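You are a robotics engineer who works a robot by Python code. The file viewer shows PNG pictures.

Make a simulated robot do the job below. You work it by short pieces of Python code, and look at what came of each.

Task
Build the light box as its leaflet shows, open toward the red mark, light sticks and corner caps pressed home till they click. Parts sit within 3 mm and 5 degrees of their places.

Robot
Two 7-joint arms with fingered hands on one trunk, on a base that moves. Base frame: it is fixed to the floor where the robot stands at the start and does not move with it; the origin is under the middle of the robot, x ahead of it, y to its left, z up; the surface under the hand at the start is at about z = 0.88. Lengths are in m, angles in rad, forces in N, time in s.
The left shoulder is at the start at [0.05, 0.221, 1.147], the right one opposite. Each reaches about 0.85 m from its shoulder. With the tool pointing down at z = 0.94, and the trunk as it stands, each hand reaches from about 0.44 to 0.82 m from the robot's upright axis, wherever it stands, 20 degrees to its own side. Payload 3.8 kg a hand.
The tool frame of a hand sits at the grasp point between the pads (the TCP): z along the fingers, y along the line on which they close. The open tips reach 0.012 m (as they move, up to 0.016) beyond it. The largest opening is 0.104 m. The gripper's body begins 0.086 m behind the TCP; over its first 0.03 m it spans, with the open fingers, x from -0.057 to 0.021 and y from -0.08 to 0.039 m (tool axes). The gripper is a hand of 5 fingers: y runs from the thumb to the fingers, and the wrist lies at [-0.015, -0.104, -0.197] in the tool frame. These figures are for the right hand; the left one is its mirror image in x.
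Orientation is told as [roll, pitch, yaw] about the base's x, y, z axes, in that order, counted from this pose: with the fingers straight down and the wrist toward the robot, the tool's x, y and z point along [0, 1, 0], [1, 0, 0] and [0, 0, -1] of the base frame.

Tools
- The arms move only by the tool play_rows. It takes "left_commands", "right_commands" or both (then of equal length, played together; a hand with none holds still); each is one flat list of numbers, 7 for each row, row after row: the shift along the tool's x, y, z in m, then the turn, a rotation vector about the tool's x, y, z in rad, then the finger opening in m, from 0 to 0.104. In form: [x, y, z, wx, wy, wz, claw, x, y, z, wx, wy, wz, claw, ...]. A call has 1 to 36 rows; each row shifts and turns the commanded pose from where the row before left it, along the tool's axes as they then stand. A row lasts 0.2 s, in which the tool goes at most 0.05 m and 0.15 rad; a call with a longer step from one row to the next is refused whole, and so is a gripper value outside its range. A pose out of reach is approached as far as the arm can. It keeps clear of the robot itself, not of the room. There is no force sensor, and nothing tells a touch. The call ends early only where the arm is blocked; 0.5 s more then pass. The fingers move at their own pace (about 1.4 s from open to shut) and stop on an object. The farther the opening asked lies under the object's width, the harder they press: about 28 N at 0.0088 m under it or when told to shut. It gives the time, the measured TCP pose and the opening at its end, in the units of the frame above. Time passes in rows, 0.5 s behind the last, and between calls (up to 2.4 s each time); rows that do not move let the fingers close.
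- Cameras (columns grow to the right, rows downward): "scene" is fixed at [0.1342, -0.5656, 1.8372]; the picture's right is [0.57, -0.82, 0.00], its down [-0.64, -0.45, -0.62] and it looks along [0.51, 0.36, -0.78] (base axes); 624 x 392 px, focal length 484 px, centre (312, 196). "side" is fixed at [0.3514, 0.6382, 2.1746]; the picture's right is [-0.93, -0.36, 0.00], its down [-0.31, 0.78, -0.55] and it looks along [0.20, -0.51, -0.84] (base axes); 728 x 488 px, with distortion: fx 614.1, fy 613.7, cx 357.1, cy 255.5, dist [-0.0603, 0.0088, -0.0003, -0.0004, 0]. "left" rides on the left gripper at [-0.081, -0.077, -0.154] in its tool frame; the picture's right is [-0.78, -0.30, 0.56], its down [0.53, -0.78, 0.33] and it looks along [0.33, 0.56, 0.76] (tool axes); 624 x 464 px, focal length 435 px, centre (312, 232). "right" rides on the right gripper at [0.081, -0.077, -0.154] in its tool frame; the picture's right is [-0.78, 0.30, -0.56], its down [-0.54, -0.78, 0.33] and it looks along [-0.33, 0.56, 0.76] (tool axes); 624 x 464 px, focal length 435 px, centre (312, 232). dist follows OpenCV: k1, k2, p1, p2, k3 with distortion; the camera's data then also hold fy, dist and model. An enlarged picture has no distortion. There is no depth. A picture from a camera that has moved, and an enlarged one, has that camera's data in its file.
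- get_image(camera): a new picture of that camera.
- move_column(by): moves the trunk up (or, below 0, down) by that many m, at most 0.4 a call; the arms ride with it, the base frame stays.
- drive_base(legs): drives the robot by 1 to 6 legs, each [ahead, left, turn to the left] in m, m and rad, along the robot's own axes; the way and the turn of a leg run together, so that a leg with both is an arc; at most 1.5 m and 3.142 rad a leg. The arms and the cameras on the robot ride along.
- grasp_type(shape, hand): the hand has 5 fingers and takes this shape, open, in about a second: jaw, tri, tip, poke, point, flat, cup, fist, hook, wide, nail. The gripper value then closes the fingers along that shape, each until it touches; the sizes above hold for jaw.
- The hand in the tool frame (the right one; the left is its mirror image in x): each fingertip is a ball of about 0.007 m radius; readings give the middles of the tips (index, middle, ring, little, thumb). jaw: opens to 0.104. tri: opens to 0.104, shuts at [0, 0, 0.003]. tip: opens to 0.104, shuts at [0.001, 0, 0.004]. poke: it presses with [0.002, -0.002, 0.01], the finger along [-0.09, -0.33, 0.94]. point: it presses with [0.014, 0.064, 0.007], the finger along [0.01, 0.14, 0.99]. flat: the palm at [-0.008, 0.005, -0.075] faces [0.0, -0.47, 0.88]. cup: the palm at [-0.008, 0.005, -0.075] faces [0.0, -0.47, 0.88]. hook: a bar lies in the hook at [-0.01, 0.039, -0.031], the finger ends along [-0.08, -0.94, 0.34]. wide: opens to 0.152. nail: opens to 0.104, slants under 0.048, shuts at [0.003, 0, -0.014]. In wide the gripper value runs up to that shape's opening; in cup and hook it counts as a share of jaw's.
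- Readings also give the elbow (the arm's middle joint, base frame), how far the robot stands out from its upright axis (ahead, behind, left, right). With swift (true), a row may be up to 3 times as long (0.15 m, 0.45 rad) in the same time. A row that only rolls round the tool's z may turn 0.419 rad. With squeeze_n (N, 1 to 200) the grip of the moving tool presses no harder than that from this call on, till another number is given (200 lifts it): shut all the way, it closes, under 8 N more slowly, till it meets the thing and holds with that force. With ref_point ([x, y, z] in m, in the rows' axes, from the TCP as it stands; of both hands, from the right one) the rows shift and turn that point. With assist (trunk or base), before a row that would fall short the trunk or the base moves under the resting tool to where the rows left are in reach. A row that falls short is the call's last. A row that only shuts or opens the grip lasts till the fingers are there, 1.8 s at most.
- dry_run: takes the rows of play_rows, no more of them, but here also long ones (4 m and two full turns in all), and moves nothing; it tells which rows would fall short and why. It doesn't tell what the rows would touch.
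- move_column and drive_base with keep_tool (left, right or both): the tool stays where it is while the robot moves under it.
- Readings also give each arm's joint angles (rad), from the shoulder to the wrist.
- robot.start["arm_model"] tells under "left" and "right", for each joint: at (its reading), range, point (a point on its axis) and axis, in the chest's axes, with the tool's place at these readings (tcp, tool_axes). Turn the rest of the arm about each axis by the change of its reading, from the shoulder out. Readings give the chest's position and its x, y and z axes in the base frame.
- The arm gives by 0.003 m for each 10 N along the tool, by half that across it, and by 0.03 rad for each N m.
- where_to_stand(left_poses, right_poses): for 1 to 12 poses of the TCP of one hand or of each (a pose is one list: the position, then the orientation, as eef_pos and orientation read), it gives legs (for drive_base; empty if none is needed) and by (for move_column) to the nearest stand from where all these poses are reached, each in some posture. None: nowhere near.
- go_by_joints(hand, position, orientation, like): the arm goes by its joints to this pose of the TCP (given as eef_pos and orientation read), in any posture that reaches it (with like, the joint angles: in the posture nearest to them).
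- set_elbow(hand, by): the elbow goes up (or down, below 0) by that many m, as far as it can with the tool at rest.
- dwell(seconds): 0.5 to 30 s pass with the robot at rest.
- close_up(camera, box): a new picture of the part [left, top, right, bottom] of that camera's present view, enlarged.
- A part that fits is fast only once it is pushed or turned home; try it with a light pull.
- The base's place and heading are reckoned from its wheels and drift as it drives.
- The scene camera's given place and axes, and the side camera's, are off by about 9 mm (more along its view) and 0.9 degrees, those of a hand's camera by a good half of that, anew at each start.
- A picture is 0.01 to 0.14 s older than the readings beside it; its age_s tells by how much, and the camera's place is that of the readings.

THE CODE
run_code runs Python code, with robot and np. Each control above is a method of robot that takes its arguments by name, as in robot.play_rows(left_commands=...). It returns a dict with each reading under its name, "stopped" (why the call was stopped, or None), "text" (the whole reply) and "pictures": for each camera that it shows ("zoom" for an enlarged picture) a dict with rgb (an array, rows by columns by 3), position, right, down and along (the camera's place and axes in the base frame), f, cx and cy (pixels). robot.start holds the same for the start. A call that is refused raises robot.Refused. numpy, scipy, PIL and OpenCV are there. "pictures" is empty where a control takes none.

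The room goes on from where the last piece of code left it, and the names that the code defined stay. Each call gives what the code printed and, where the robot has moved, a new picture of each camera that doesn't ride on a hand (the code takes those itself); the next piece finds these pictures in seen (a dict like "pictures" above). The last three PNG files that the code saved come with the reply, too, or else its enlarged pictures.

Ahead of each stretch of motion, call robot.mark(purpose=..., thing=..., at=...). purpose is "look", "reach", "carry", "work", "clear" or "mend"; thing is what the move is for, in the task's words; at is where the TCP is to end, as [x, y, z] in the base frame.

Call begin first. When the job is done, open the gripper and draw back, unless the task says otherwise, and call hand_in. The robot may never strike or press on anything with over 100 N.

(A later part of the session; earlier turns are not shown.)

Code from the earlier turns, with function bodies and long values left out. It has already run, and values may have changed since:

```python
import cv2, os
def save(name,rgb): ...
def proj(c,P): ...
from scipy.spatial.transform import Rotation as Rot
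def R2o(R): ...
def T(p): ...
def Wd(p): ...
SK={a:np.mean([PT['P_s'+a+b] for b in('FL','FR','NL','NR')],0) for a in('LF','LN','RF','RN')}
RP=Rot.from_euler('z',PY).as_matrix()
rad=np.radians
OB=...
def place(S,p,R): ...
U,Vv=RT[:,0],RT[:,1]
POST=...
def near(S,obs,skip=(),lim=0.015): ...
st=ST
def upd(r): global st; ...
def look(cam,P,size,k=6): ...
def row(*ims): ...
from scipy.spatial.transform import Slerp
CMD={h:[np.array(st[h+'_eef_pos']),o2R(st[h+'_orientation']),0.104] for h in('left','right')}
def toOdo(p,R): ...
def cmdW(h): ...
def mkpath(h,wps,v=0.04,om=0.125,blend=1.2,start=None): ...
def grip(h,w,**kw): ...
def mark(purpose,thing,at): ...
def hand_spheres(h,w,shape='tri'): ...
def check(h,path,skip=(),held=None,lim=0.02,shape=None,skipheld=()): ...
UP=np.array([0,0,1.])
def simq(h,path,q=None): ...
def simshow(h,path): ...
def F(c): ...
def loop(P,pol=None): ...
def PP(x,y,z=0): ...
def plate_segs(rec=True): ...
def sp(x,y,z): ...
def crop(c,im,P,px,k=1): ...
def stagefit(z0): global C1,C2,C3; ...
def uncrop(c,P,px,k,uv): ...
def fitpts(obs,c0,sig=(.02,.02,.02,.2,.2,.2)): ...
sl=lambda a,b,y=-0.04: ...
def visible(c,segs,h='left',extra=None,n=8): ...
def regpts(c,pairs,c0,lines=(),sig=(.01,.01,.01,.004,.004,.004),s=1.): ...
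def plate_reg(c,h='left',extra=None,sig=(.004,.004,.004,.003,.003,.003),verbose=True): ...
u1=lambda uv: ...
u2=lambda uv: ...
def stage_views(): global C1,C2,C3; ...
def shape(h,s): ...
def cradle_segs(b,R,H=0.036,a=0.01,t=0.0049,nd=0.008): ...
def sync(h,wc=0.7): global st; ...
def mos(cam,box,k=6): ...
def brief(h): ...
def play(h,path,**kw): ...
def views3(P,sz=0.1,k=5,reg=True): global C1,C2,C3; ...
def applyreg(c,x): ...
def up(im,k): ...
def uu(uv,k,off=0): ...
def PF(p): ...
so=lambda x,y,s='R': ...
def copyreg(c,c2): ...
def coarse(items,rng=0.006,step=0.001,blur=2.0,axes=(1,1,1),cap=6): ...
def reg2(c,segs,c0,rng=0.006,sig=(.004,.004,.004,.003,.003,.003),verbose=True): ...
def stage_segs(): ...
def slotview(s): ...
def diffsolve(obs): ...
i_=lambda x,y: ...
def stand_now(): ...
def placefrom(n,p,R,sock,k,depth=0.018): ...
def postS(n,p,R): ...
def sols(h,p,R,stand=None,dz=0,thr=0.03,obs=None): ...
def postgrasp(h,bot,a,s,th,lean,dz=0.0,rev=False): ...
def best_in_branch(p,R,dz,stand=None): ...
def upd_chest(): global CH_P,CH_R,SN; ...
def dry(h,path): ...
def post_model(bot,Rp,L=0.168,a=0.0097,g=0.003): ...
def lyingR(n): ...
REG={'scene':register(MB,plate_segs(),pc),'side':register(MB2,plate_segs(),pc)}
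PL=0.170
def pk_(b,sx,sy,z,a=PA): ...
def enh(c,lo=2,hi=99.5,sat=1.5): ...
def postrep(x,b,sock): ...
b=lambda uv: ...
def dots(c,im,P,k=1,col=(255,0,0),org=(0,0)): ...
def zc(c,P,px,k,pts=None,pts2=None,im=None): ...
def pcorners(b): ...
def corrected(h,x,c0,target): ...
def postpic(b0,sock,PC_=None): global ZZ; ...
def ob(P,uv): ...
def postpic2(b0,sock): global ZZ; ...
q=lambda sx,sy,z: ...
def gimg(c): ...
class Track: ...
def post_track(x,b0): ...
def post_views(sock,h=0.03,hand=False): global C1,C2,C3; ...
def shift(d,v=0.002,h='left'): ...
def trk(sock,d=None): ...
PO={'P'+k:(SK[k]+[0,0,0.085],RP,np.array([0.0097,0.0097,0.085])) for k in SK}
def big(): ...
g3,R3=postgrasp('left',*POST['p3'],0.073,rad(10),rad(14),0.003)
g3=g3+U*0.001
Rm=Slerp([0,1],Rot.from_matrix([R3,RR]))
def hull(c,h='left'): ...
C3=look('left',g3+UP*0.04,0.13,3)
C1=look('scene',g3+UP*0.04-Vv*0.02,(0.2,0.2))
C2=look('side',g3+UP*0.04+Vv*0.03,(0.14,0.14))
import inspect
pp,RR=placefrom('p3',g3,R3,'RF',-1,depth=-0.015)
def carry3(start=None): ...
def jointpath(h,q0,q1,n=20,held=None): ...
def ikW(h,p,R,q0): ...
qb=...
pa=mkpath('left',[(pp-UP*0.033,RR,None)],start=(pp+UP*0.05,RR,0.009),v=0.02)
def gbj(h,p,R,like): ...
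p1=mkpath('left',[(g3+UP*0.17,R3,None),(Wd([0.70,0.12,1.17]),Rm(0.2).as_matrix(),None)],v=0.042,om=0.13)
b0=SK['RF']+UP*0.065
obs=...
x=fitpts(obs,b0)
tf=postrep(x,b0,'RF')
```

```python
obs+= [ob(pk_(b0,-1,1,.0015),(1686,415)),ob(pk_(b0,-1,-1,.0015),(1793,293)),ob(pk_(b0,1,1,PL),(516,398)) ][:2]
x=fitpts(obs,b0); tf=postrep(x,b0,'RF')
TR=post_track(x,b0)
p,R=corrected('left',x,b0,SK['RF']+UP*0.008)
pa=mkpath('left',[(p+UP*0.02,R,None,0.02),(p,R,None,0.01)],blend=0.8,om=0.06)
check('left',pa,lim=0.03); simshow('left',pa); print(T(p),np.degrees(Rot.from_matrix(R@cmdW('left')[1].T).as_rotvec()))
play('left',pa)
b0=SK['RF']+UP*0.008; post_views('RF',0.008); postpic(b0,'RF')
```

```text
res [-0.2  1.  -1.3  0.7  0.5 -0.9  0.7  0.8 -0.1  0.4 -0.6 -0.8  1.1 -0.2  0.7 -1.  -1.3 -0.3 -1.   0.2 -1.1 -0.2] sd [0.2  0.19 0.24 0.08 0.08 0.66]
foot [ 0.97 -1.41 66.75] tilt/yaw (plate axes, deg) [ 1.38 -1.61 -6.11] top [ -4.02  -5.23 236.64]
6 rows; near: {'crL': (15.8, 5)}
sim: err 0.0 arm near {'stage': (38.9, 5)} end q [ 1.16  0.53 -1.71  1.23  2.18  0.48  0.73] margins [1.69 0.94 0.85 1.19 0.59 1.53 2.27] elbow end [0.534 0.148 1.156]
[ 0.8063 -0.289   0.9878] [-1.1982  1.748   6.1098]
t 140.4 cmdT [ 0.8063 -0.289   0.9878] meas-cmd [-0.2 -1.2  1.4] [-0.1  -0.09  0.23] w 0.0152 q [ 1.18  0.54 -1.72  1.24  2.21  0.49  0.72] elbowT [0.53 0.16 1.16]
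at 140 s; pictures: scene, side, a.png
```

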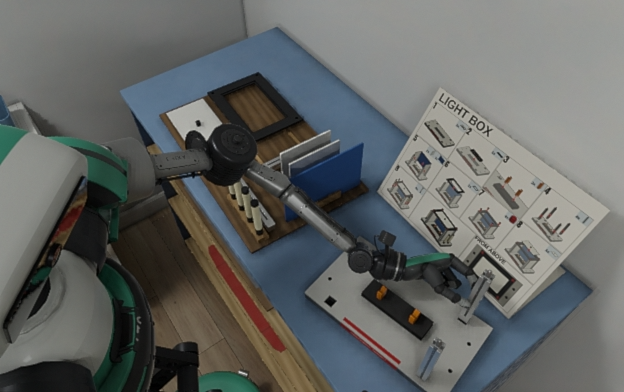

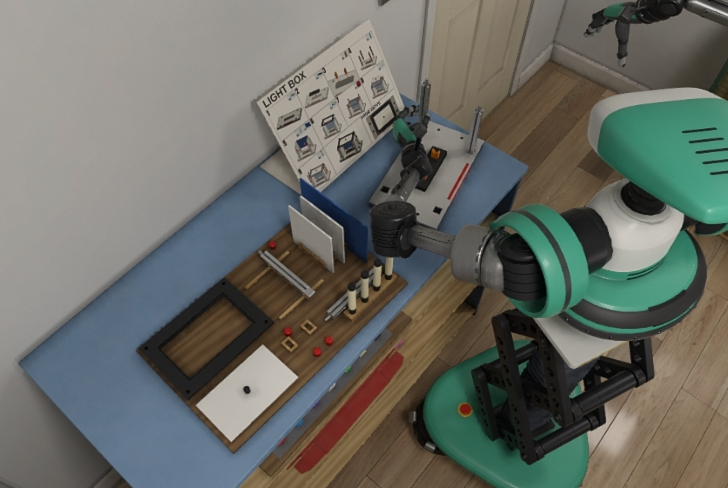

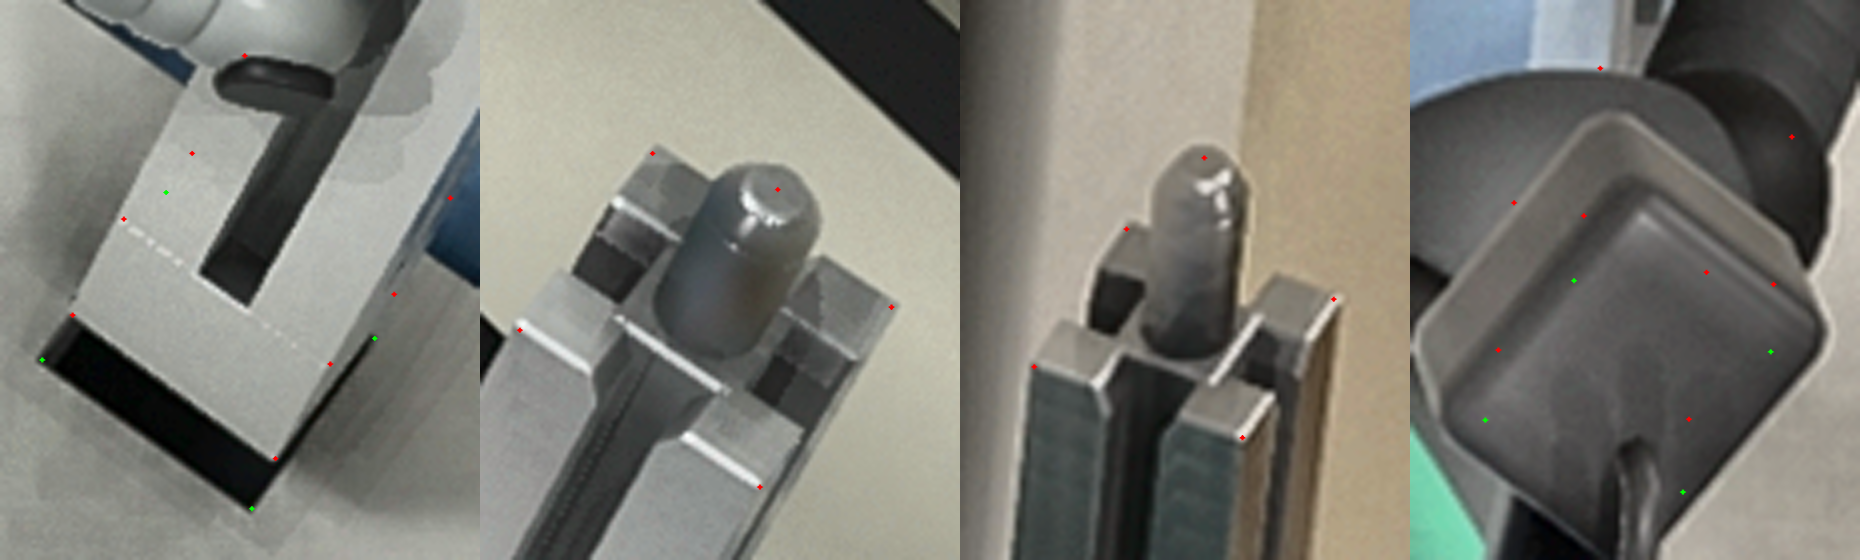

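```python
obs=[ob(pk_(b0,-1,1,.0015),(72,310)),ob(pk_(b0,-1,-1,.0015),(276,460)),ob(pk_(b0,-1,1,.02),(119,221)),ob(pk_(b0,-1,-1,.02),(326,362)),
ob(pk_(b0,-1,1,PL),(518,319)),ob(pk_(b0,-1,-1,PL),(762,482)),ob(pk_(b0,1,1,PL),(656,145)),ob(pk_(b0,1,-1,PL),(899,303)),
ob(pk_(b0,1,1,PL),(1034,364)),ob(pk_(b0,-1,1,PL),(1241,438)),ob(pk_(b0,-1,-1,PL),(1340,297)),ob(pk_(b0,1,-1,PL),(1131,222))]
x=fitpts(obs,b0); tf=postrep(x,b0,'RF'); TR=post_track(x,b0)
```

```text
res [-0.   0.5 -0.7 -0.5  0.7 -0.8  0.2  0.8  0.5  0.7 -0.9 -0.2  0.   0.7 -1.4  0.2 -0.2 -0.9 -0.2 -1.2 -1.1 -0.5 -0.5  0.1] sd [0.25 0.19 0.26 0.08 0.09 0.49]
foot [-0.61 -0.08  8.68] tilt/yaw (plate axes, deg) [-0.06  0.21 -0.85] top [  0.     0.08 178.68]
at 140 s; pictures: none, as the robot has not moved
```

```python
d=RP@np.array([0.0005,0.0001,-0.0072]); shift(d,0.003); x,tf,e=trk('RF',d)
if np.linalg.norm(e[:2])<0.0009:
    d=np.array([-e[0]*0.7,-e[1]*0.7,-0.005]); shift(d,0.002); x,tf,e=trk('RF',d)
postpic(SK['RF']+UP*e[2],'RF')
```

```text
t 141.5 cmdT [ 0.8068 -0.2888  0.9806] meas-cmd [-0.9 -0.4  0.8] [-0.05 -0.1   0.22] w 0.0152 q [ 1.16  0.53 -1.72  1.22  2.17  0.49  0.75] elbowT [0.53 0.15 1.15]
match [0.98, 0.71, 0.96, 0.97] res [-0.  -0.   0.1  0.1 -0.1 -0.1  0.  -0. ]
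foot [-0.4   0.62  1.24] tilt/yaw (plate axes, deg) [ 0.04  0.17 -1.1 ] top [  0.12   0.51 171.24]
t 142.5 cmdT [ 0.8072 -0.2892  0.9756] meas-cmd [ 0.1 -0.7  1.2] [-0.13 -0.11  0.22] w 0.0152 q [ 1.15  0.52 -1.72  1.2   2.15  0.49  0.77] elbowT [0.53 0.15 1.15]
match [0.95, 0.66, 0.95, 0.94] res [ 0.  -0.   0.2 -0.  -0.1 -0.1  0.1  0.1]
foot [ 0.03  0.05 -3.11] tilt/yaw (plate axes, deg) [-0.19  0.36 -0.82] top [  1.1    0.61 166.89]
at 143 s; pictures: scene, side, a.png
```

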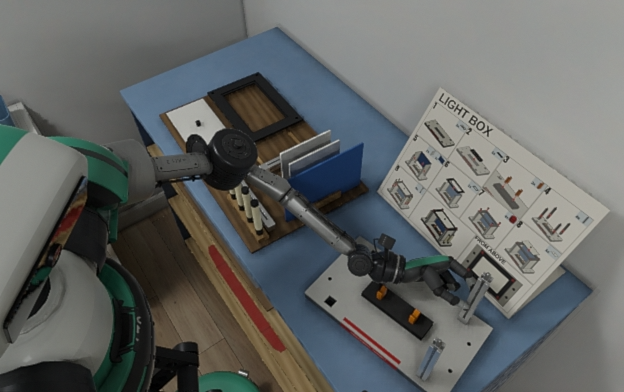

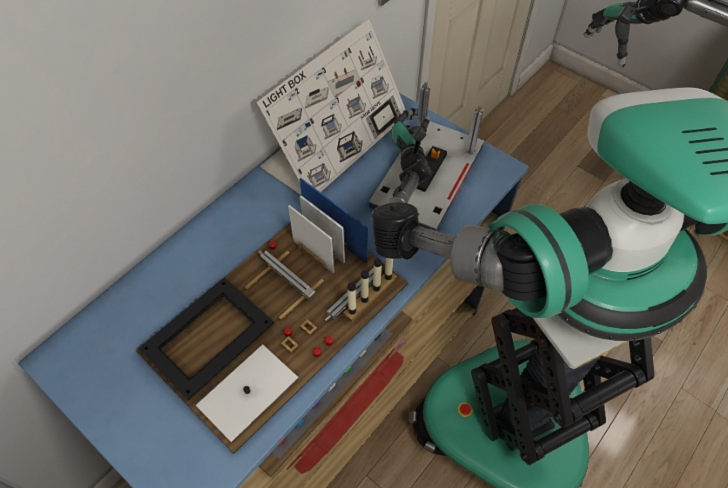

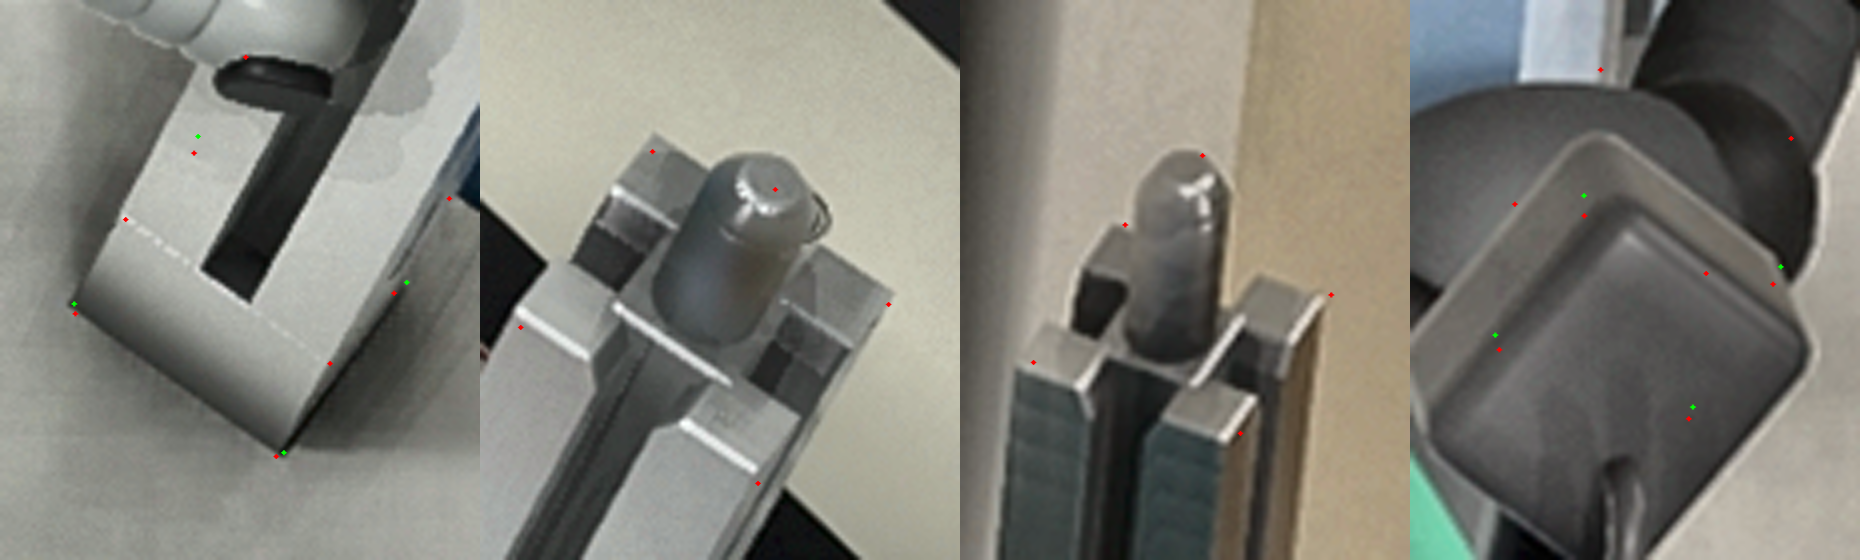

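```python
p,R=cmdW('left')
for dz in(0,0.004,0.008,0.012,0.016):
    for w in (0.015,0.035,0.05):
        print(dz,w,near(place(hand_spheres('left',w,'tri'),p-UP*dz,R),OB,lim=0.025))
simshow('left',[(p-UP*0.014,R,0.009)])
c=look('scene',p+RP@[0,0.06,-0.04],(0.24,0.16)); save('a.png',enh(c)); print(OB['crL'],PF(OB['crL'][0]))
```

```text
0 0.015 {'crL': 6.4, 'plate': 21.4, 'stage': 23.7}
0 0.035 {'crL': 6.4, 'plate': 21.4, 'stage': 23.7}
0 0.05 {'crL': 6.4, 'plate': 21.4, 'stage': 23.7}
0.004 0.015 {'crL': 2.9, 'plate': 17.6, 'stage': 19.7}
0.004 0.035 {'crL': 2.9, 'plate': 17.6, 'stage': 19.7}
0.004 0.05 {'crL': 2.9, 'plate': 17.6, 'stage': 19.7}
0.008 0.015 {'crL': -0.4, 'plate': 13.7, 'stage': 15.8}
0.008 0.035 {'crL': -0.4, 'plate': 13.7, 'stage': 15.8}
0.008 0.05 {'crL': -0.4, 'plate': 13.7, 'stage': 15.8}
0.012 0.015 {'crL': -3.4, 'plate': 10.0, 'stage': 11.8}
0.012 0.035 {'crL': -3.4, 'plate': 10.0, 'stage': 11.8}
0.012 0.05 {'crL': -3.4, 'plate': 10.0, 'stage': 11.8}
0.016 0.015 {'crL': -6.0, 'plate': 6.3, 'stage': 7.9}
0.016 0.035 {'crL': -6.0, 'plate': 6.3, 'stage': 7.9}
0.016 0.05 {'crL': -6.0, 'plate': 6.3, 'stage': 7.9}
sim: err 0.0 arm near {'plate': (17.4, 0), 'stage': (18.6, 0), 'crL': (27.0, 0), 's4': (32.5, 0)} end q [ 1.12  0.49 -1.71  1.15  2.07  0.49  0.84] margins [1.84 0.89 0.85 1.11 0.79 1.52 2.16] elbow end [0.53  0.137 1.142]
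(array([ 0.5828, -0.4124,  0.9266]), array([[ 0.9942,  0.1073,  0.    ],
       [-0.1073,  0.9942, -0.    ],
       [-0.    ,  0.    ,  1.    ]]), array([0.01  , 0.005 , 0.0185])) [-0.  40.  18.5]
at 143 s; pictures: a.png
```

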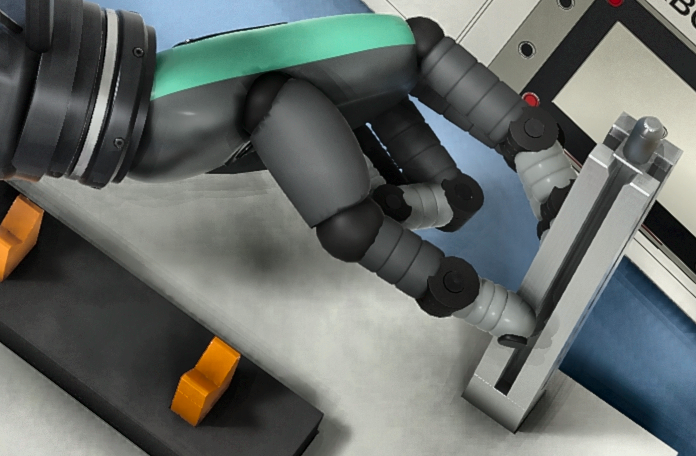

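```python
S=place(hand_spheres('left',0.015,'tri'),p,R)
c0,Rb,hs=OB['crL']; d=np.linalg.norm(np.maximum(np.abs((S[:,:3]-c0)@Rb)-hs,0),axis=1)-S[:,3]
ii=np.argsort(d)[:4]; print([(PF(S[i,:3]),S[i,3],round(d[i]*1000,1)) for i in ii])
L=[]
for cam in('scene','side'):
    c=look(cam,c0+RP@[0.03,0,0.03],(0.16,0.16)); applyreg(c,REG[cam]); im=enh(c).copy(); f=F(c)
    for i in ii:
        u=proj(f,S[i,:3])[0]; z=(S[i,:3]-f['position'])@f['along']; cv2.circle(im,(int(u[0]),int(u[1])),int(S[i,3]*f['f']/z),(255,0,0),1)
    L.append(up(im,1.5))
save('a.png',row(*L))
```

```text
[(array([17.68, 37.73, 53.72]), np.float64(0.012), np.float64(6.4)), (array([18.5 , 55.67, 50.24]), np.float64(0.012), np.float64(7.0)), (array([25.61, 42.98, 48.34]), np.float64(0.012), np.float64(7.3)), (array([10.57, 50.42, 55.62]), np.float64(0.012), np.float64(7.4))]
at 143 s; pictures: a.png
```

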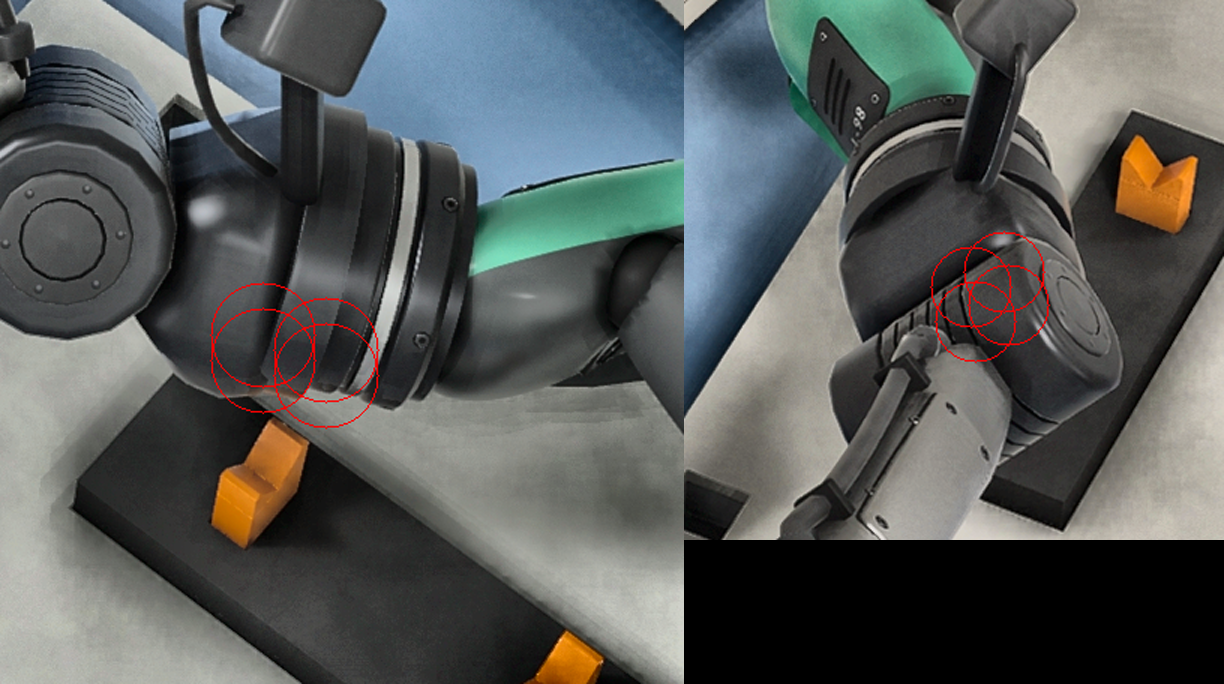

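```python
d=np.array([-0.0003,-0.0003,-0.007]); shift(d,0.003); x,tf,e=trk('RF',d)
if e[2]<-0.008:
    mark('clear','second post',cmdW('left')[0])
    grip('left',0.040); x,tf,e=trk('RF',np.array([0,0,-0.0195-e[2]]))
postpic(SK['RF']+UP*e[2],'RF')
```

```text
t 143.6 cmdT [ 0.807  -0.2895  0.9686] meas-cmd [ 0.7 -0.5 -0.1] [-0.05 -0.1   0.24] w 0.015 q [ 1.13  0.5  -1.71  1.17  2.11  0.49  0.8 ] elbowT [0.53 0.15 1.14]
match [0.88, 0.76, 0.88, 0.96] res [-0.  -0.   0.   0.1 -0.1 -0.1 -0.1 -0.1]
foot [  0.09  -0.05 -10.31] tilt/yaw (plate axes, deg) [ 0.16  0.52 -1.04] top [  1.64  -0.55 159.68]
t 145.3 cmdT [ 0.807  -0.2895  0.9686] meas-cmd [ 0.5 -0.5  0.3] [-0.06 -0.09  0.24] w 0.0385 q [ 1.13  0.5  -1.71  1.17  2.11  0.49  0.8 ] elbowT [0.53 0.15 1.14]
match [0.8, 0.81, 0.88, 0.96] res [ 0.   0.   0.2 -0.1 -0.1 -0.   0.1  0.2]
foot [  0.86   0.06 -20.09] tilt/yaw (plate axes, deg) [-0.04 -0.16 -0.48] top [  0.4    0.19 149.91]
at 145 s; pictures: scene, side, a.png
```

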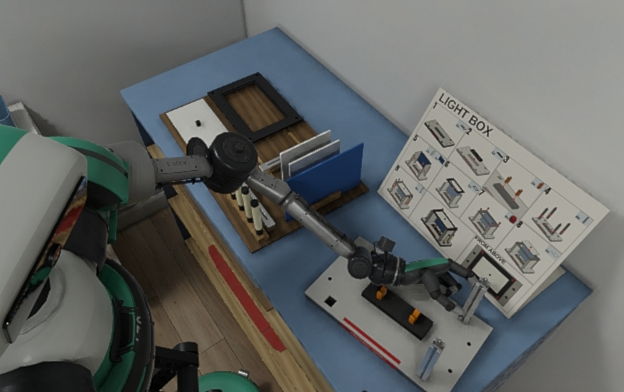

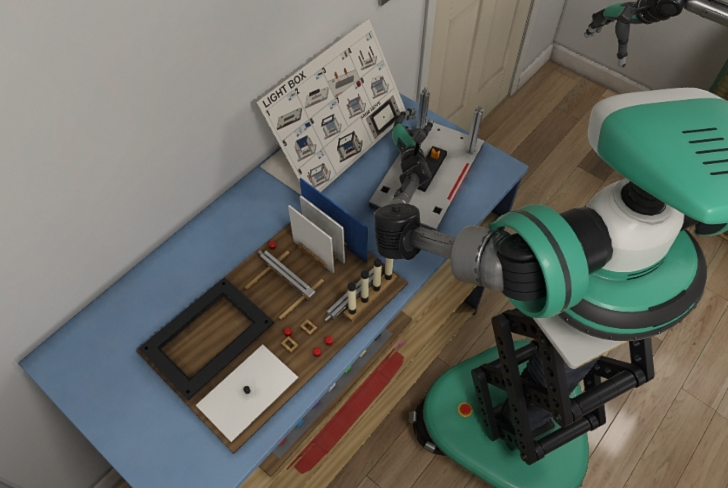

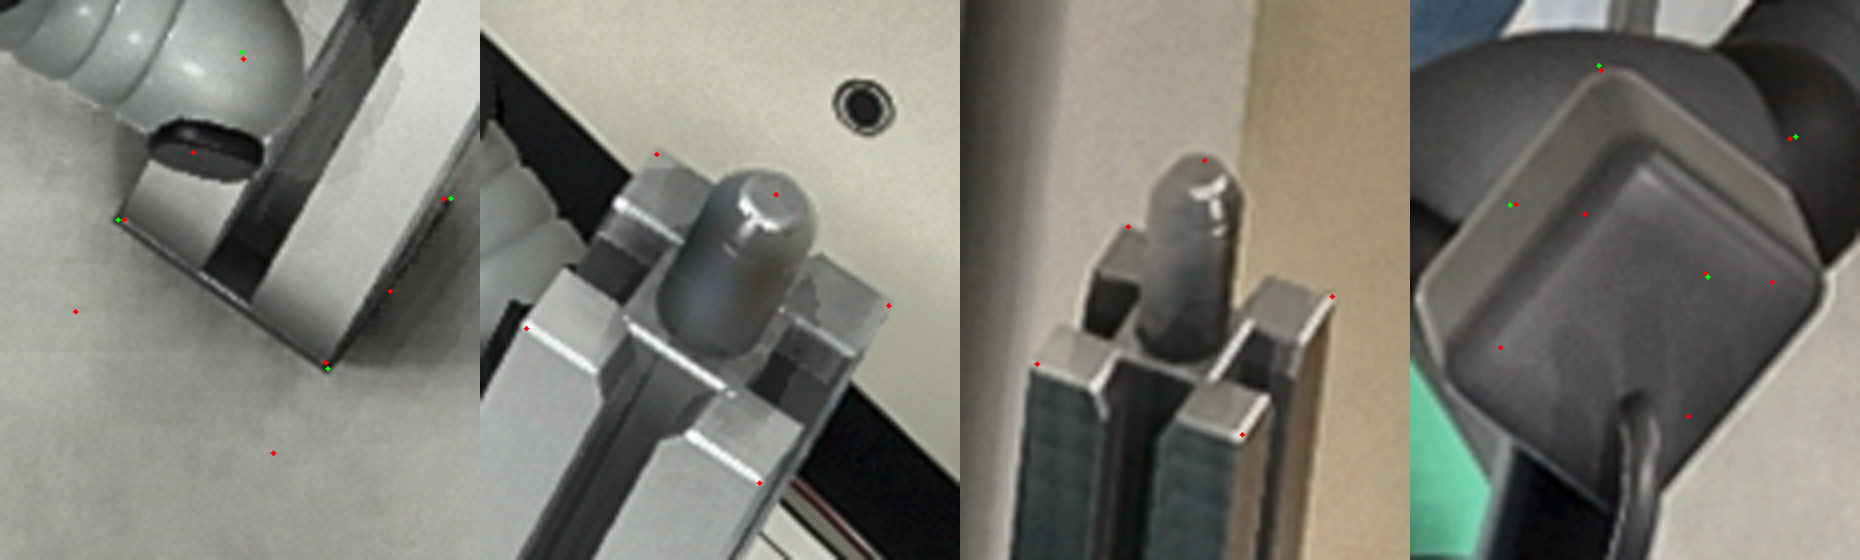

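```python
OB['PRF']=PO['PRF']
for n in('p2','p4'): print(n,T(POST[n][0]),T(POST[n][0]+POST[n][1]*0.17),POST[n][1])
L=[]
c=look('side',Wd([0.68,0.29,0.9]),(0.36,0.30)); applyreg(c,REG['side']); im=enh(c).copy()
print(im.shape); save('a.png',im)
g4,R4=postgrasp('left',*POST['p4'],0.152,rad(20),0,0.001,rev=True); print(T(g4),R4)
for w in(0.03,0.035,0.04): print(w,near(place(hand_spheres('left',w,'tri'),g4,R4),OB,lim=0.02))
sols('left',g4,R4)
pp,RR=placefrom('p4',g4,R4,'LF',0,depth=0.015); print(T(pp),RR); print(near(place(hand_spheres('left',0.02,'tri'),pp,RR),OB,lim=0.03)); sols('left',pp,RR)
```

```text
p2 [0.6588 0.281  0.9087] [0.8288 0.281  0.9087] [ 0.93   -0.3676  0.    ]
p4 [0.596  0.1179 0.9012] [0.596  0.2879 0.9012] [0.3676 0.93   0.    ]
(756, 900, 3)
[0.596  0.2711 0.9055] [[ 0.3454  0.93   -0.1257]
 [ 0.8739 -0.3676 -0.3181]
 [-0.342   0.     -0.9397]]
0.03 {'tray': -0.5, 'holder': 0.4, 'p4': 5.0, 'table': 6.1, 's1': 8.8}
0.035 {'tray': -0.5, 'holder': 0.4, 'table': 6.1, 'p4': 7.5, 's1': 8.8}
0.04 {'tray': -0.5, 'holder': 0.4, 'table': 6.1, 's1': 8.8, 'p4': 10.0}
   0 0.47 [-0.48  0.23  0.93  2.05  1.03 -1.29 -0.18] [0.19 0.24 1.02]
   0 0.31 [ 2.53  0.82  2.25  2.05 -1.32 -0.78 -2.41] [0.47 0.29 1.41]
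   0 0.4 [ 1.61  0.16  2.17  2.05 -0.78 -1.59 -1.93] [0.56 0.08 1.26]
   0 0.1 [ 0.65 -0.18  1.6   2.05  0.11 -1.91 -1.06] [0.42 0.04 1.03]
   0 0.47 [-0.33  0.12  1.    2.05  0.93 -1.43 -0.28] [0.21 0.2  1.  ]
   1 0.04 [-0.48  0.23  0.93  2.05 -2.11  1.29  2.96] [0.19 0.24 1.02]
   1 0.26 [2.16 0.58 2.3  2.05 1.99 1.1  0.87] [0.53 0.21 1.38]
   1 0.36 [1.53 0.11 2.13 2.05 2.42 1.65 1.27] [0.56 0.07 1.24]
   1 0.23 [ 0.18 -0.11  1.29  2.05 -2.6   1.77  2.49] [0.32 0.09 0.98]
   2 0.08 [ 2.1   2.49 -2.3   2.05  1.34 -0.74  0.08] [0.17 0.36 1.15]
   2 0.37 [ 1.57  2.19 -2.15  2.05  1.56 -0.32  0.18] [0.22 0.41 1.26]
   2 0.47 [ 0.69  2.04 -1.63  2.05 -1.85 -0.11 -2.39] [0.31 0.4  1.35]
   2 0.41 [-0.24  2.16 -1.04  2.05 -1.44 -0.53 -2.49] [0.41 0.34 1.4 ]
   2 0.13 [-0.81  2.44 -0.85  2.05 -1.24 -0.94 -2.35] [0.5  0.25 1.4 ]
   3 0.04 [ 1.57  2.19 -2.15  2.05 -1.58  0.32 -2.97] [0.22 0.41 1.26]
   3 0.47 [ 0.49  2.04 -1.49  2.05  1.46  0.2   0.64] [0.33 0.39 1.37]
   3 0.45 [-0.08  2.11 -1.13  2.05  1.66  0.45  0.63] [0.39 0.35 1.4 ]
   3 0.31 [-0.5   2.26 -0.93  2.05  1.78  0.7   0.7 ] [0.45 0.3  1.41]
   3 0.13 [-0.81  2.44 -0.85  2.05  1.91  0.94  0.8 ] [0.5  0.25 1.4 ]
[ 0.7419 -0.0781  1.0463] [[ 0.34   -0.1073  0.9343]
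 [-0.0367 -0.9942 -0.1008]
 [ 0.9397  0.     -0.342 ]]
{}
   0 0.08 [-0.03 -0.04 -0.1   2.19 -0.09 -0.83 -1.32] [0.27 0.1  0.98]
   0 0.33 [ 0.07  0.44 -0.32  2.19 -0.18 -0.89 -0.75] [0.35 0.21 1.01]
   0 0.33 [ 0.36  0.87 -0.7   2.19 -0.22 -0.98 -0.21] [0.43 0.28 1.09]
   0 0.33 [ 1.16  1.08 -1.57  2.19 -0.19 -1.07  0.29] [0.49 0.29 1.2 ]
   0 0.12 [ 1.96  0.86 -2.45  2.19 -0.13 -1.14  0.78] [0.53 0.24 1.32]
   2 0.05 [-1.1   2.36  0.59  2.19 -0.11 -1.15  0.87] [0.53 0.22 1.34]
   2 0.12 [-1.03  2.44  0.51  2.19 -0.09 -1.16  0.97] [0.53 0.2  1.36]
   2 0.04 [-0.97  2.53  0.43  2.19 -0.07 -1.17  1.07] [0.53 0.18 1.38]
at 145 s; pictures: a.png
```

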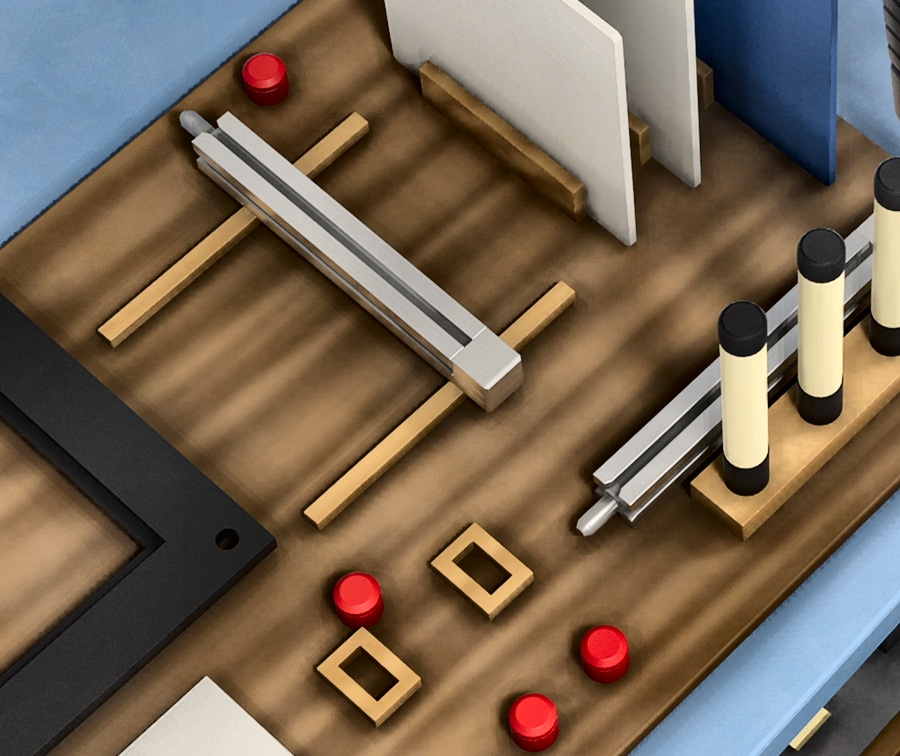

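```python
g4,R4=postgrasp('left',*POST['p4'],0.154,rad(20),0,0.002,rev=True)
print(near(place(hand_spheres('left',0.033,'tri'),g4,R4),OB,lim=0.02), OB['holder'][2],T(OB['holder'][0]),T(OB['h1'][0]),T(OB['h2'][0]),T(OB['railN'][0]),OB['railN'][2])
p0,R0=cmdW('left'); Rm=Slerp([0,1],Rot.from_matrix([R0,R4])); print(np.degrees((Rot.from_matrix(R4@R0.T)).as_rotvec()))
back=p0-RP@[0,-0.04,0]+UP*0.015
wps=[(back,R0,0.045,0.025),(back+RP@[-0.01,0.04,0.11],Rm(0.1).as_matrix(),None),(Wd([0.70,0.05,1.16]),Rm(0.5).as_matrix(),None),(Wd([0.61,0.29,1.12]),R4,0.034),(g4+Vv*0.012+UP*0.035,R4,None,0.03)]
pa=mkpath('left',wps,v=0.042,om=0.13); check('left',pa); simshow('left',pa)
for i,a in enumerate(simq('left',pa)): print(i,a[0].round(2),round(a[1],4),a[2],a[3].round(3))
```

```text
{'tray': 0.5, 'holder': 2.4, 'p4': 6.5, 'table': 7.1, 's1': 10.8} [0.0137 0.0799 0.0096] [0.5636 0.1817 0.8955] [0.6136 0.3992 0.8919] [0.6135 0.3394 0.8919] [0.6775 0.3036 0.8924] [0.004  0.0754 0.0066]
[ 58.382  -20.0115  -7.4702]
26 rows; near: {'crL': (0.9, 0), 'PRF': (7.8, 0), 'plate': (15.4, 0), 'stage': (17.5, 0)}
sim: err 0.7802 arm near {'plate': (24.6, 0), 'stage': (25.3, 0), 'crL': (33.0, 0), 's4': (31.4, 1), 'blue': (34.1, 2)} end q [ 2.97  2.57 -1.95  2.51  2.86  1.87 -3.  ] margins [0. 0. 0. 0. 0. 0. 0.] elbow end [0.299 0.302 1.045]
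0 [ 1.14  0.51 -1.71  1.18  2.11  0.49  0.8 ] 0.0 {'plate': 24.6, 'stage': 25.3, 'crL': 33.0, 's4': 34.4} [0.532 0.142 1.146]
1 [ 1.14  0.58 -1.72  1.27  2.13  0.5   0.77] 0.0 {'plate': 30.3, 's4': 31.4, 'blue': 38.1} [0.532 0.161 1.152]
2 [ 1.17  0.67 -1.73  1.39  2.19  0.5   0.71] 0.0 {'s4': 33.1, 'blue': 34.1} [0.532 0.187 1.164]
3 [ 1.26  0.78 -1.76  1.55  2.39  0.49  0.53] 0.0 {} [0.533 0.213 1.19 ]
4 [ 1.4   0.87 -1.82  1.7   2.61  0.48  0.35] 0.0 {} [0.533 0.235 1.223]
5 [ 1.55  0.96 -1.91  1.82  2.79  0.46  0.2 ] 0.0 {} [0.525 0.259 1.252]
6 [ 1.73  1.08 -2.06  1.93  2.86  0.43  0.11] 0.007 {} [0.507 0.289 1.278]
7 [ 2.05  1.16 -2.37  2.03  2.86  0.38  0.1 ] 0.017 {} [0.484 0.313 1.311]
8 [ 2.48  1.26 -2.57  2.16  2.86  0.33 -0.07] 0.1406 {} [0.446 0.343 1.336]
9 [ 2.58  1.7  -2.57  2.45  2.86  0.67 -1.11] 0.2956 {} [0.381 0.387 1.241]
10 [ 2.16  1.77 -2.09  2.48  2.86  0.65 -1.38] 0.3565 {} [0.354 0.397 1.242]
11 [ 1.87  1.89 -1.63  2.51  2.86  0.79 -1.62] 0.4604 {} [0.315 0.408 1.254]
12 [ 1.78  2.05 -1.26  2.51  2.86  1.12 -1.87] 0.6363 {} [0.264 0.412 1.262]
13 [ 2.32  2.07 -1.22  2.51  2.86  2.01 -2.23] 0.7802 {} [0.278 0.404 1.204]
14 [ 2.97  2.34 -1.76  2.51  2.86  2.01 -2.65] 0.6368 {} [0.32  0.344 1.092]
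15 [ 2.97  2.45 -2.3   2.51  2.86  2.01 -3.  ] 0.4395 {} [0.318 0.316 1.061]
16 [ 2.97  2.57 -2.14  2.51  2.86  2.01 -3.  ] 0.4289 {} [0.302 0.298 1.042]
17 [ 2.97  2.57 -2.    2.51  2.86  2.01 -3.  ] 0.4365 {} [0.3   0.301 1.044]
18 [ 2.97  2.57 -1.91  2.51  2.86  2.01 -3.  ] 0.4452 {} [0.298 0.302 1.045]
19 [ 2.97  2.57 -1.91  2.51  2.86  2.01 -3.  ] 0.45 {} [0.298 0.302 1.045]
20 [ 2.97  2.57 -1.93  2.51  2.86  2.01 -3.  ] 0.4533 {} [0.298 0.302 1.045]
21 [ 2.97  2.57 -1.95  2.51  2.86  2.01 -3.  ] 0.458 {} [0.299 0.302 1.045]
22 [ 2.97  2.57 -1.97  2.51  2.86  1.98 -3.  ] 0.4695 {} [0.299 0.301 1.045]
23 [ 2.97  2.57 -1.96  2.51  2.86  1.91 -3.  ] 0.4949 {} [0.299 0.301 1.045]
24 [ 2.97  2.57 -1.95  2.51  2.86  1.87 -3.  ] 0.5145 {} [0.299 0.302 1.045]
25 [ 2.97  2.57 -1.95  2.51  2.86  1.87 -3.  ] 0.5173 {} [0.299 0.302 1.045]
at 145 s; pictures: none, as the robot has not moved
```

```python
p1=mkpath('left',[(p0+RP@[0,0.035,0.015],R0,0.045,0.025),(p0+RP@[-0.005,0.07,0.17],R0,0.04)],v=0.042,om=0.13); check('left',p1); simshow('left',p1); qa=simq('left',p1)[-1][0]
hov=g4+Vv*0.03+UP*0.19
def rotabout(R,ax,a): return Rot.from_rotvec(np.asarray(ax)*a).as_matrix()@R
foot=POST['p4'][0]
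def standup(a,dv=0.0,dz=0.0):
    Rr=Rot.from_rotvec(U*a).as_matrix(); return foot+Vv*dv+UP*(dz+0.0097*(np.cos(a)+np.sin(a)-1)-0.0097*0)+Rr@(g4-foot),Rr@R4
for like in ([0.49,2.04,-1.49,2.05,1.46,0.2,0.64],[1.57,2.19,-2.15,2.05,1.56,-0.32,0.18],[1.9,2.3,-2.25,2.05,1.4,-0.6,0.1],[-0.1,2.11,-1.13,2.05,1.66,0.45,0.63],[2.16,0.58,2.3,2.05,1.99,1.1,0.87]):
    qg,e=ikW('left',g4,R4,like); pa=mkpath('left',[(hov,R4,None)],start=(g4,R4,0.034)); o=simq('left',pa,qg); qb=o[-1][0]
    print('like',like,'\n  hover q',qb.round(2),o[-1][1].round(4),[a[2] for a in o if a[2]])
    P=jointpath('left',qa,qb); print(np.array([T(p[0]) for p in P[::4]]).round(2).tolist())
```

```text
8 rows; near: {'crL': (0.8, 0), 'PRF': (7.7, 0), 'plate': (15.3, 0), 'stage': (17.5, 0)}
sim: err 0.0 arm near {'plate': (24.6, 0), 'stage': (25.0, 0), 'crL': (32.6, 0), 's4': (32.3, 1), 'blue': (35.8, 2)} end q [ 1.54  0.92 -1.82  1.79  2.75  0.48  0.31] margins [1.43 0.91 0.74 0.72 0.11 1.51 2.2 ] elbow end [0.53  0.248 1.251]
like [0.49, 2.04, -1.49, 2.05, 1.46, 0.2, 0.64] 
  hover q [ 0.23  2.57 -1.21  2.16  0.75  0.53  1.72] 0.0455 []
20 rows; near: {'blue': (-14.6, 6), 'w2': (-15.7, 7), 's4': (31.3, 6), 'w1': (-11.0, 8), 's3': (18.4, 7), 's2': (9.0, 8), 's1': (6.4, 9)}
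arm {'blue': -2.8, 'w2': 9.0, 'w1': 14.6, 's4': 43.3, 's3': 30.4, 's2': 20.9, 's1': 16.0}
[[0.78, -0.22, 1.14], [0.8, -0.07, 1.09], [0.78, 0.08, 1.06], [0.72, 0.19, 1.05], [0.64, 0.25, 1.06]]
like [1.57, 2.19, -2.15, 2.05, 1.56, -0.32, 0.18] 
  hover q [ 1.56  2.41 -1.54  2.15  1.87 -0.88  0.13] 0.0 []
20 rows; near: {}
arm {}
[[0.78, -0.22, 1.14], [0.79, -0.12, 1.16], [0.77, -0.01, 1.15], [0.73, 0.1, 1.14], [0.67, 0.22, 1.11]]
like [1.9, 2.3, -2.25, 2.05, 1.4, -0.6, 0.1] 
  hover q [ 1.83  2.41 -1.64  2.15  1.72 -1.05  0.18] 0.0 []
20 rows; near: {}
arm {}
[[0.78, -0.22, 1.14], [0.79, -0.12, 1.17], [0.77, -0.02, 1.18], [0.73, 0.1, 1.16], [0.67, 0.22, 1.13]]
like [-0.1, 2.11, -1.13, 2.05, 1.66, 0.45, 0.63] 
  hover q [ 0.19  2.57 -1.21  2.16  0.82  0.56  1.67] 0.0517 []
20 rows; near: {'blue': (-18.5, 6), 'w2': (-17.8, 7), 's4': (27.6, 6), 'w1': (-13.4, 8), 's3': (14.0, 7), 's2': (4.0, 8), 's1': (1.4, 9)}
arm {'blue': -5.7, 'w2': 8.0, 'w1': 14.5, 's4': 39.6, 's3': 26.0, 's2': 15.9, 's1': 10.5}
[[0.78, -0.22, 1.14], [0.8, -0.06, 1.08], [0.77, 0.08, 1.05], [0.71, 0.19, 1.05], [0.64, 0.25, 1.06]]
like [2.16, 0.58, 2.3, 2.05, 1.99, 1.1, 0.87] 
  hover q [2.47 0.19 1.83 2.15 1.58 1.28 1.32] 0.0 []
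20 rows; near: {}
arm {}
[[0.78, -0.22, 1.14], [0.61, -0.17, 1.69], [0.3, 0.22, 1.84], [0.24, 0.57, 1.55], [0.46, 0.54, 1.2]]
at 145 s; pictures: none, as the robot has not moved
```

```python
qg,e=ikW('left',g4,R4,[1.7,2.22,-2.2,2.05,1.5,-0.45,0.15]); qb=simq('left',mkpath('left',[(hov,R4,None)],start=(g4,R4,0.034)),qg)[-1][0]; print(qb.round(2))
def standup(a,vT,dz=0.001):
    """post raised by angle a with its foot just over the tray, the TCP at v=vT"""
    Rr=Rot.from_rotvec(U*a).as_matrix(); p=foot+UP*(dz+0.0097*(np.cos(a)-1))+Rr@(g4-foot); p=p+Vv*(vT-T(p)[1]); return p,Rr@R4
pp,RR=placefrom('p4',g4,R4,'LF',0,depth=-0.03)
W=[(*standup(rad(a),v,dz),None,0.025) for a,v,dz in((10,0.277,0.002),(20,0.285,0.003),(35,0.295,0.006),(50,0.30,0.012))]
Rm=Slerp([0,1],Rot.from_matrix([W[-1][1],RR])); print(np.degrees(Rot.from_matrix(RR@W[-1][1].T).magnitude()))
W+=[(Wd([0.62,0.29,1.23]),Rm(0.35).as_matrix(),None),(Wd([0.68,0.12,1.25]),Rm(0.7).as_matrix(),None),(Wd([0.735,-0.06,1.22]),RR,None),(pp,RR,None,0.03)]
pa=mkpath('left',W,start=(g4,R4,0.009),v=0.042,om=0.13); OB4=OB.pop('p4'); check('left',pa,held=postS('p4',g4,R4),lim=0.03); OB['p4']=OB4
for i,a in enumerate(simq('left',pa,qg)): print(i,a[0].round(2),round(a[1],4),a[2],a[3].round(3),T(pa[i][0]).round(3))
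```

```text
[ 1.67  2.41 -1.58  2.15  1.8  -0.94  0.15]
83.24383522622301
28 rows; near: {'tray': (2.3, 0), 'holder': (4.6, 0), 'table': (8.9, 0), 's1': (14.2, 0), 'h2': (27.2, 0), 'p2': (28.2, 0), 'held-tray': (-2.6, 0), 'held-table': (3.9, 0), 'held-holder': (6.2, 0), 'held-s1': (10.9, 0), 'held-s2': (11.0, 0), 'held-s3': (11.0, 0), 'held-s4': (11.1, 0), 'held-h2': (22.6, 0), 'held-blue': (26.9, 0), 'held-plate': (25.5, 27)}
0 [ 1.7   2.25 -2.19  2.05  1.48 -0.42  0.2 ] 0.0 {} [0.203 0.403 1.239] [0.596 0.273 0.908]
1 [ 1.64  2.26 -2.11  2.13  1.27 -0.47  0.39] 0.0 {} [0.201 0.403 1.25 ] [0.596 0.275 0.923]
2 [ 1.63  2.28 -2.04  2.22  1.06 -0.59  0.55] 0.0001 {} [0.195 0.402 1.254] [0.596 0.279 0.942]
3 [ 1.64  2.29 -1.98  2.3   0.91 -0.73  0.63] 0.0001 {} [0.194 0.402 1.255] [0.596 0.285 0.961]
4 [ 1.63  2.28 -1.93  2.36  0.81 -0.86  0.68] 0.0 {} [0.197 0.403 1.257] [0.596 0.29  0.979]
5 [ 1.63  2.26 -1.89  2.42  0.72 -0.99  0.71] 0.0 {} [0.204 0.405 1.259] [0.596 0.294 0.997]
6 [ 1.61  2.22 -1.85  2.46  0.64 -1.12  0.73] 0.0 {} [0.214 0.407 1.262] [0.596 0.297 1.013]
7 [ 1.6   2.18 -1.81  2.5   0.58 -1.24  0.73] 0.0 {} [0.226 0.409 1.265] [0.596 0.299 1.03 ]
8 [ 1.61  2.2  -1.72  2.51  0.61 -1.28  0.63] 0.0167 {} [0.22  0.408 1.267] [0.6   0.298 1.063]
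9 [ 1.63  2.25 -1.61  2.51  0.7  -1.26  0.49] 0.0327 {} [0.207 0.406 1.266] [0.604 0.296 1.102]
10 [ 1.67  2.28 -1.48  2.51  0.82 -1.25  0.34] 0.0386 {} [0.198 0.404 1.264] [0.609 0.294 1.143]
11 [ 1.7   2.29 -1.36  2.51  0.94 -1.24  0.19] 0.0333 {} [0.196 0.403 1.262] [0.614 0.292 1.183]
12 [ 1.73  2.26 -1.26  2.51  1.04 -1.24  0.06] 0.0224 {} [0.202 0.404 1.26 ] [0.62  0.286 1.22 ]
13 [ 1.73  2.2  -1.23  2.51  1.04 -1.23  0.04] 0.0303 {} [0.22  0.408 1.263] [0.631 0.259 1.234]
14 [ 1.71  2.1  -1.23  2.51  0.98 -1.22  0.06] 0.0424 {} [0.247 0.411 1.268] [0.644 0.222 1.238]
15 [ 1.69  1.99 -1.24  2.51  0.91 -1.22  0.07] 0.0467 {} [0.281 0.412 1.274] [0.658 0.183 1.243]
16 [ 1.66  1.87 -1.24  2.51  0.84 -1.22  0.07] 0.0423 {} [0.316 0.408 1.278] [0.671 0.145 1.247]
17 [ 1.63  1.74 -1.25  2.51  0.75 -1.22  0.07] 0.032 {} [0.354 0.399 1.281] [0.684 0.106 1.247]
18 [ 1.6   1.61 -1.28  2.51  0.66 -1.23  0.07] 0.018 {} [0.389 0.385 1.28 ] [0.696 0.069 1.241]
19 [ 1.57  1.48 -1.31  2.5   0.57 -1.22  0.05] 0.0 {} [0.423 0.367 1.277] [0.708 0.029 1.235]
20 [ 1.54  1.36 -1.34  2.45  0.49 -1.2   0.03] 0.0 {} [0.452 0.347 1.273] [ 0.719 -0.009  1.229]
21 [ 1.52  1.25 -1.37  2.38  0.43 -1.17 -0.01] 0.0 {} [0.475 0.326 1.268] [ 0.73  -0.044  1.221]
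22 [ 1.48  1.2  -1.41  2.35  0.34 -1.14  0.01] 0.0 {} [0.485 0.315 1.261] [ 0.736 -0.062  1.201]
23 [ 1.43  1.19 -1.45  2.33  0.24 -1.13  0.06] 0.0 {} [0.488 0.312 1.251] [ 0.737 -0.067  1.173]
24 [ 1.37  1.16 -1.49  2.31  0.13 -1.12  0.12] 0.0 {} [0.49  0.307 1.241] [ 0.739 -0.071  1.143]
25 [ 1.32  1.14 -1.52  2.28  0.04 -1.11  0.17] 0.0 {} [0.493 0.302 1.231] [ 0.74  -0.075  1.116]
26 [ 1.28  1.11 -1.54  2.25 -0.03 -1.1   0.21] 0.0 {} [0.495 0.298 1.223] [ 0.741 -0.078  1.096]
27 [ 1.28  1.11 -1.55  2.25 -0.04 -1.1   0.21] 0.0 {} [0.495 0.297 1.222] [ 0.741 -0.078  1.093]
at 145 s; pictures: none, as the robot has not moved
```

```python
def carry4(start=None,a0=0):
    W=[(*standup(rad(a),v,dz),None,0.025) for a,v,dz in((10,0.277,0.002),(20,0.285,0.003),(35,0.295,0.006),(45,0.30,0.012)) if a>a0]
    Rm=Slerp([0,1],Rot.from_matrix([W[-1][1],RR]))
    W+=[(Wd([0.625,0.305,1.11]),Rm(0.15).as_matrix(),None),(Wd([0.69,0.30,1.22]),Rm(0.4).as_matrix(),None),(Wd([0.745,0.13,1.24]),Rm(0.72).as_matrix(),None),(Wd([0.75,-0.05,1.21]),RR,None),(pp,RR,None,0.03)]
    return mkpath('left',W,start=start,v=0.042,om=0.13)
pa=carry4((g4,R4,0.009)); OB4=OB.pop('p4'); check('left',pa,held=postS('p4',g4,R4),lim=0.03); OB['p4']=OB4
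o=simq('left',pa,qg); print(max(a[1] for a in o),max(a[0][3] for a in o),[a[2] for a in o if a[2]])
if max(a[1] for a in o)<0.002:
    mark('clear','second post',p1[-1][0]); play('left',p1)
    mark('reach','third post',g4); gbj('left',hov,R4,qb)
    pa=mkpath('left',[(g4+Vv*0.012+UP*0.03,R4,0.034,0.035)]); check('left',pa); simshow('left',pa); play('left',pa)
    views3(g4+UP*0.01,0.13,4); save('a.png',row(up(enh(C2),1.6),up(enh(C3),1),up(enh(C1),1.4)))
```

```text
27 rows; near: {'tray': (2.7, 0), 'holder': (4.7, 0), 'table': (9.2, 0), 's1': (14.3, 0), 'h2': (27.6, 0), 'p2': (28.4, 0), 'held-tray': (-2.6, 0), 'held-table': (4.0, 0), 'held-holder': (6.2, 0), 'held-s1': (10.9, 0), 'held-s2': (11.0, 0), 'held-s3': (11.0, 0), 'held-s4': (11.1, 0), 'held-h2': (22.6, 0), 'held-blue': (26.9, 0), 'held-plate': (25.5, 26)}
0.00015474100764182957 2.4967914989714735 []
t 147.4 cmdT [ 0.7836 -0.2234  1.1386] meas-cmd [ 1.4 -0.2  1.5] [-40.75   4.21  -5.06] w 0.0399 q [ 1.54  0.92 -1.83  1.79  2.74  0.49  0.32] elbowT [0.52 0.26 1.25]
Traceback (most recent call last):
  File "code100", line 10, in <module>
    mark('reach','third post',g4); gbj('left',hov,R4,qb)
                                   ~~~^^^^^^^^^^^^^^^^^^
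  File "code88", line 2, in gbj
    po,Ro=toOdo(p,R); r=upd(robot.go_by_joints(hand=h,position=[float(a) for a in po],orientation=[float(a) for a in R2o(Ro)],like=[float(a) for a in like])); CMD[h]=[po,Ro,CMD[h][2]]
                            ~~~~~~~~~~~~~~~~~~^^^^^^^^^^^^^^^^^^^^^^^^^^^^^^^^^^^^^^^^^^^^^^^^^^^^^^^^^^^^^^^^^^^^^^^^^^^^^^^^^^^^^^^^^^^^^^^^^^^^^^^^^^^^^^
Refused: it found no way there; nothing moved
at 147 s; pictures: scene, side
```

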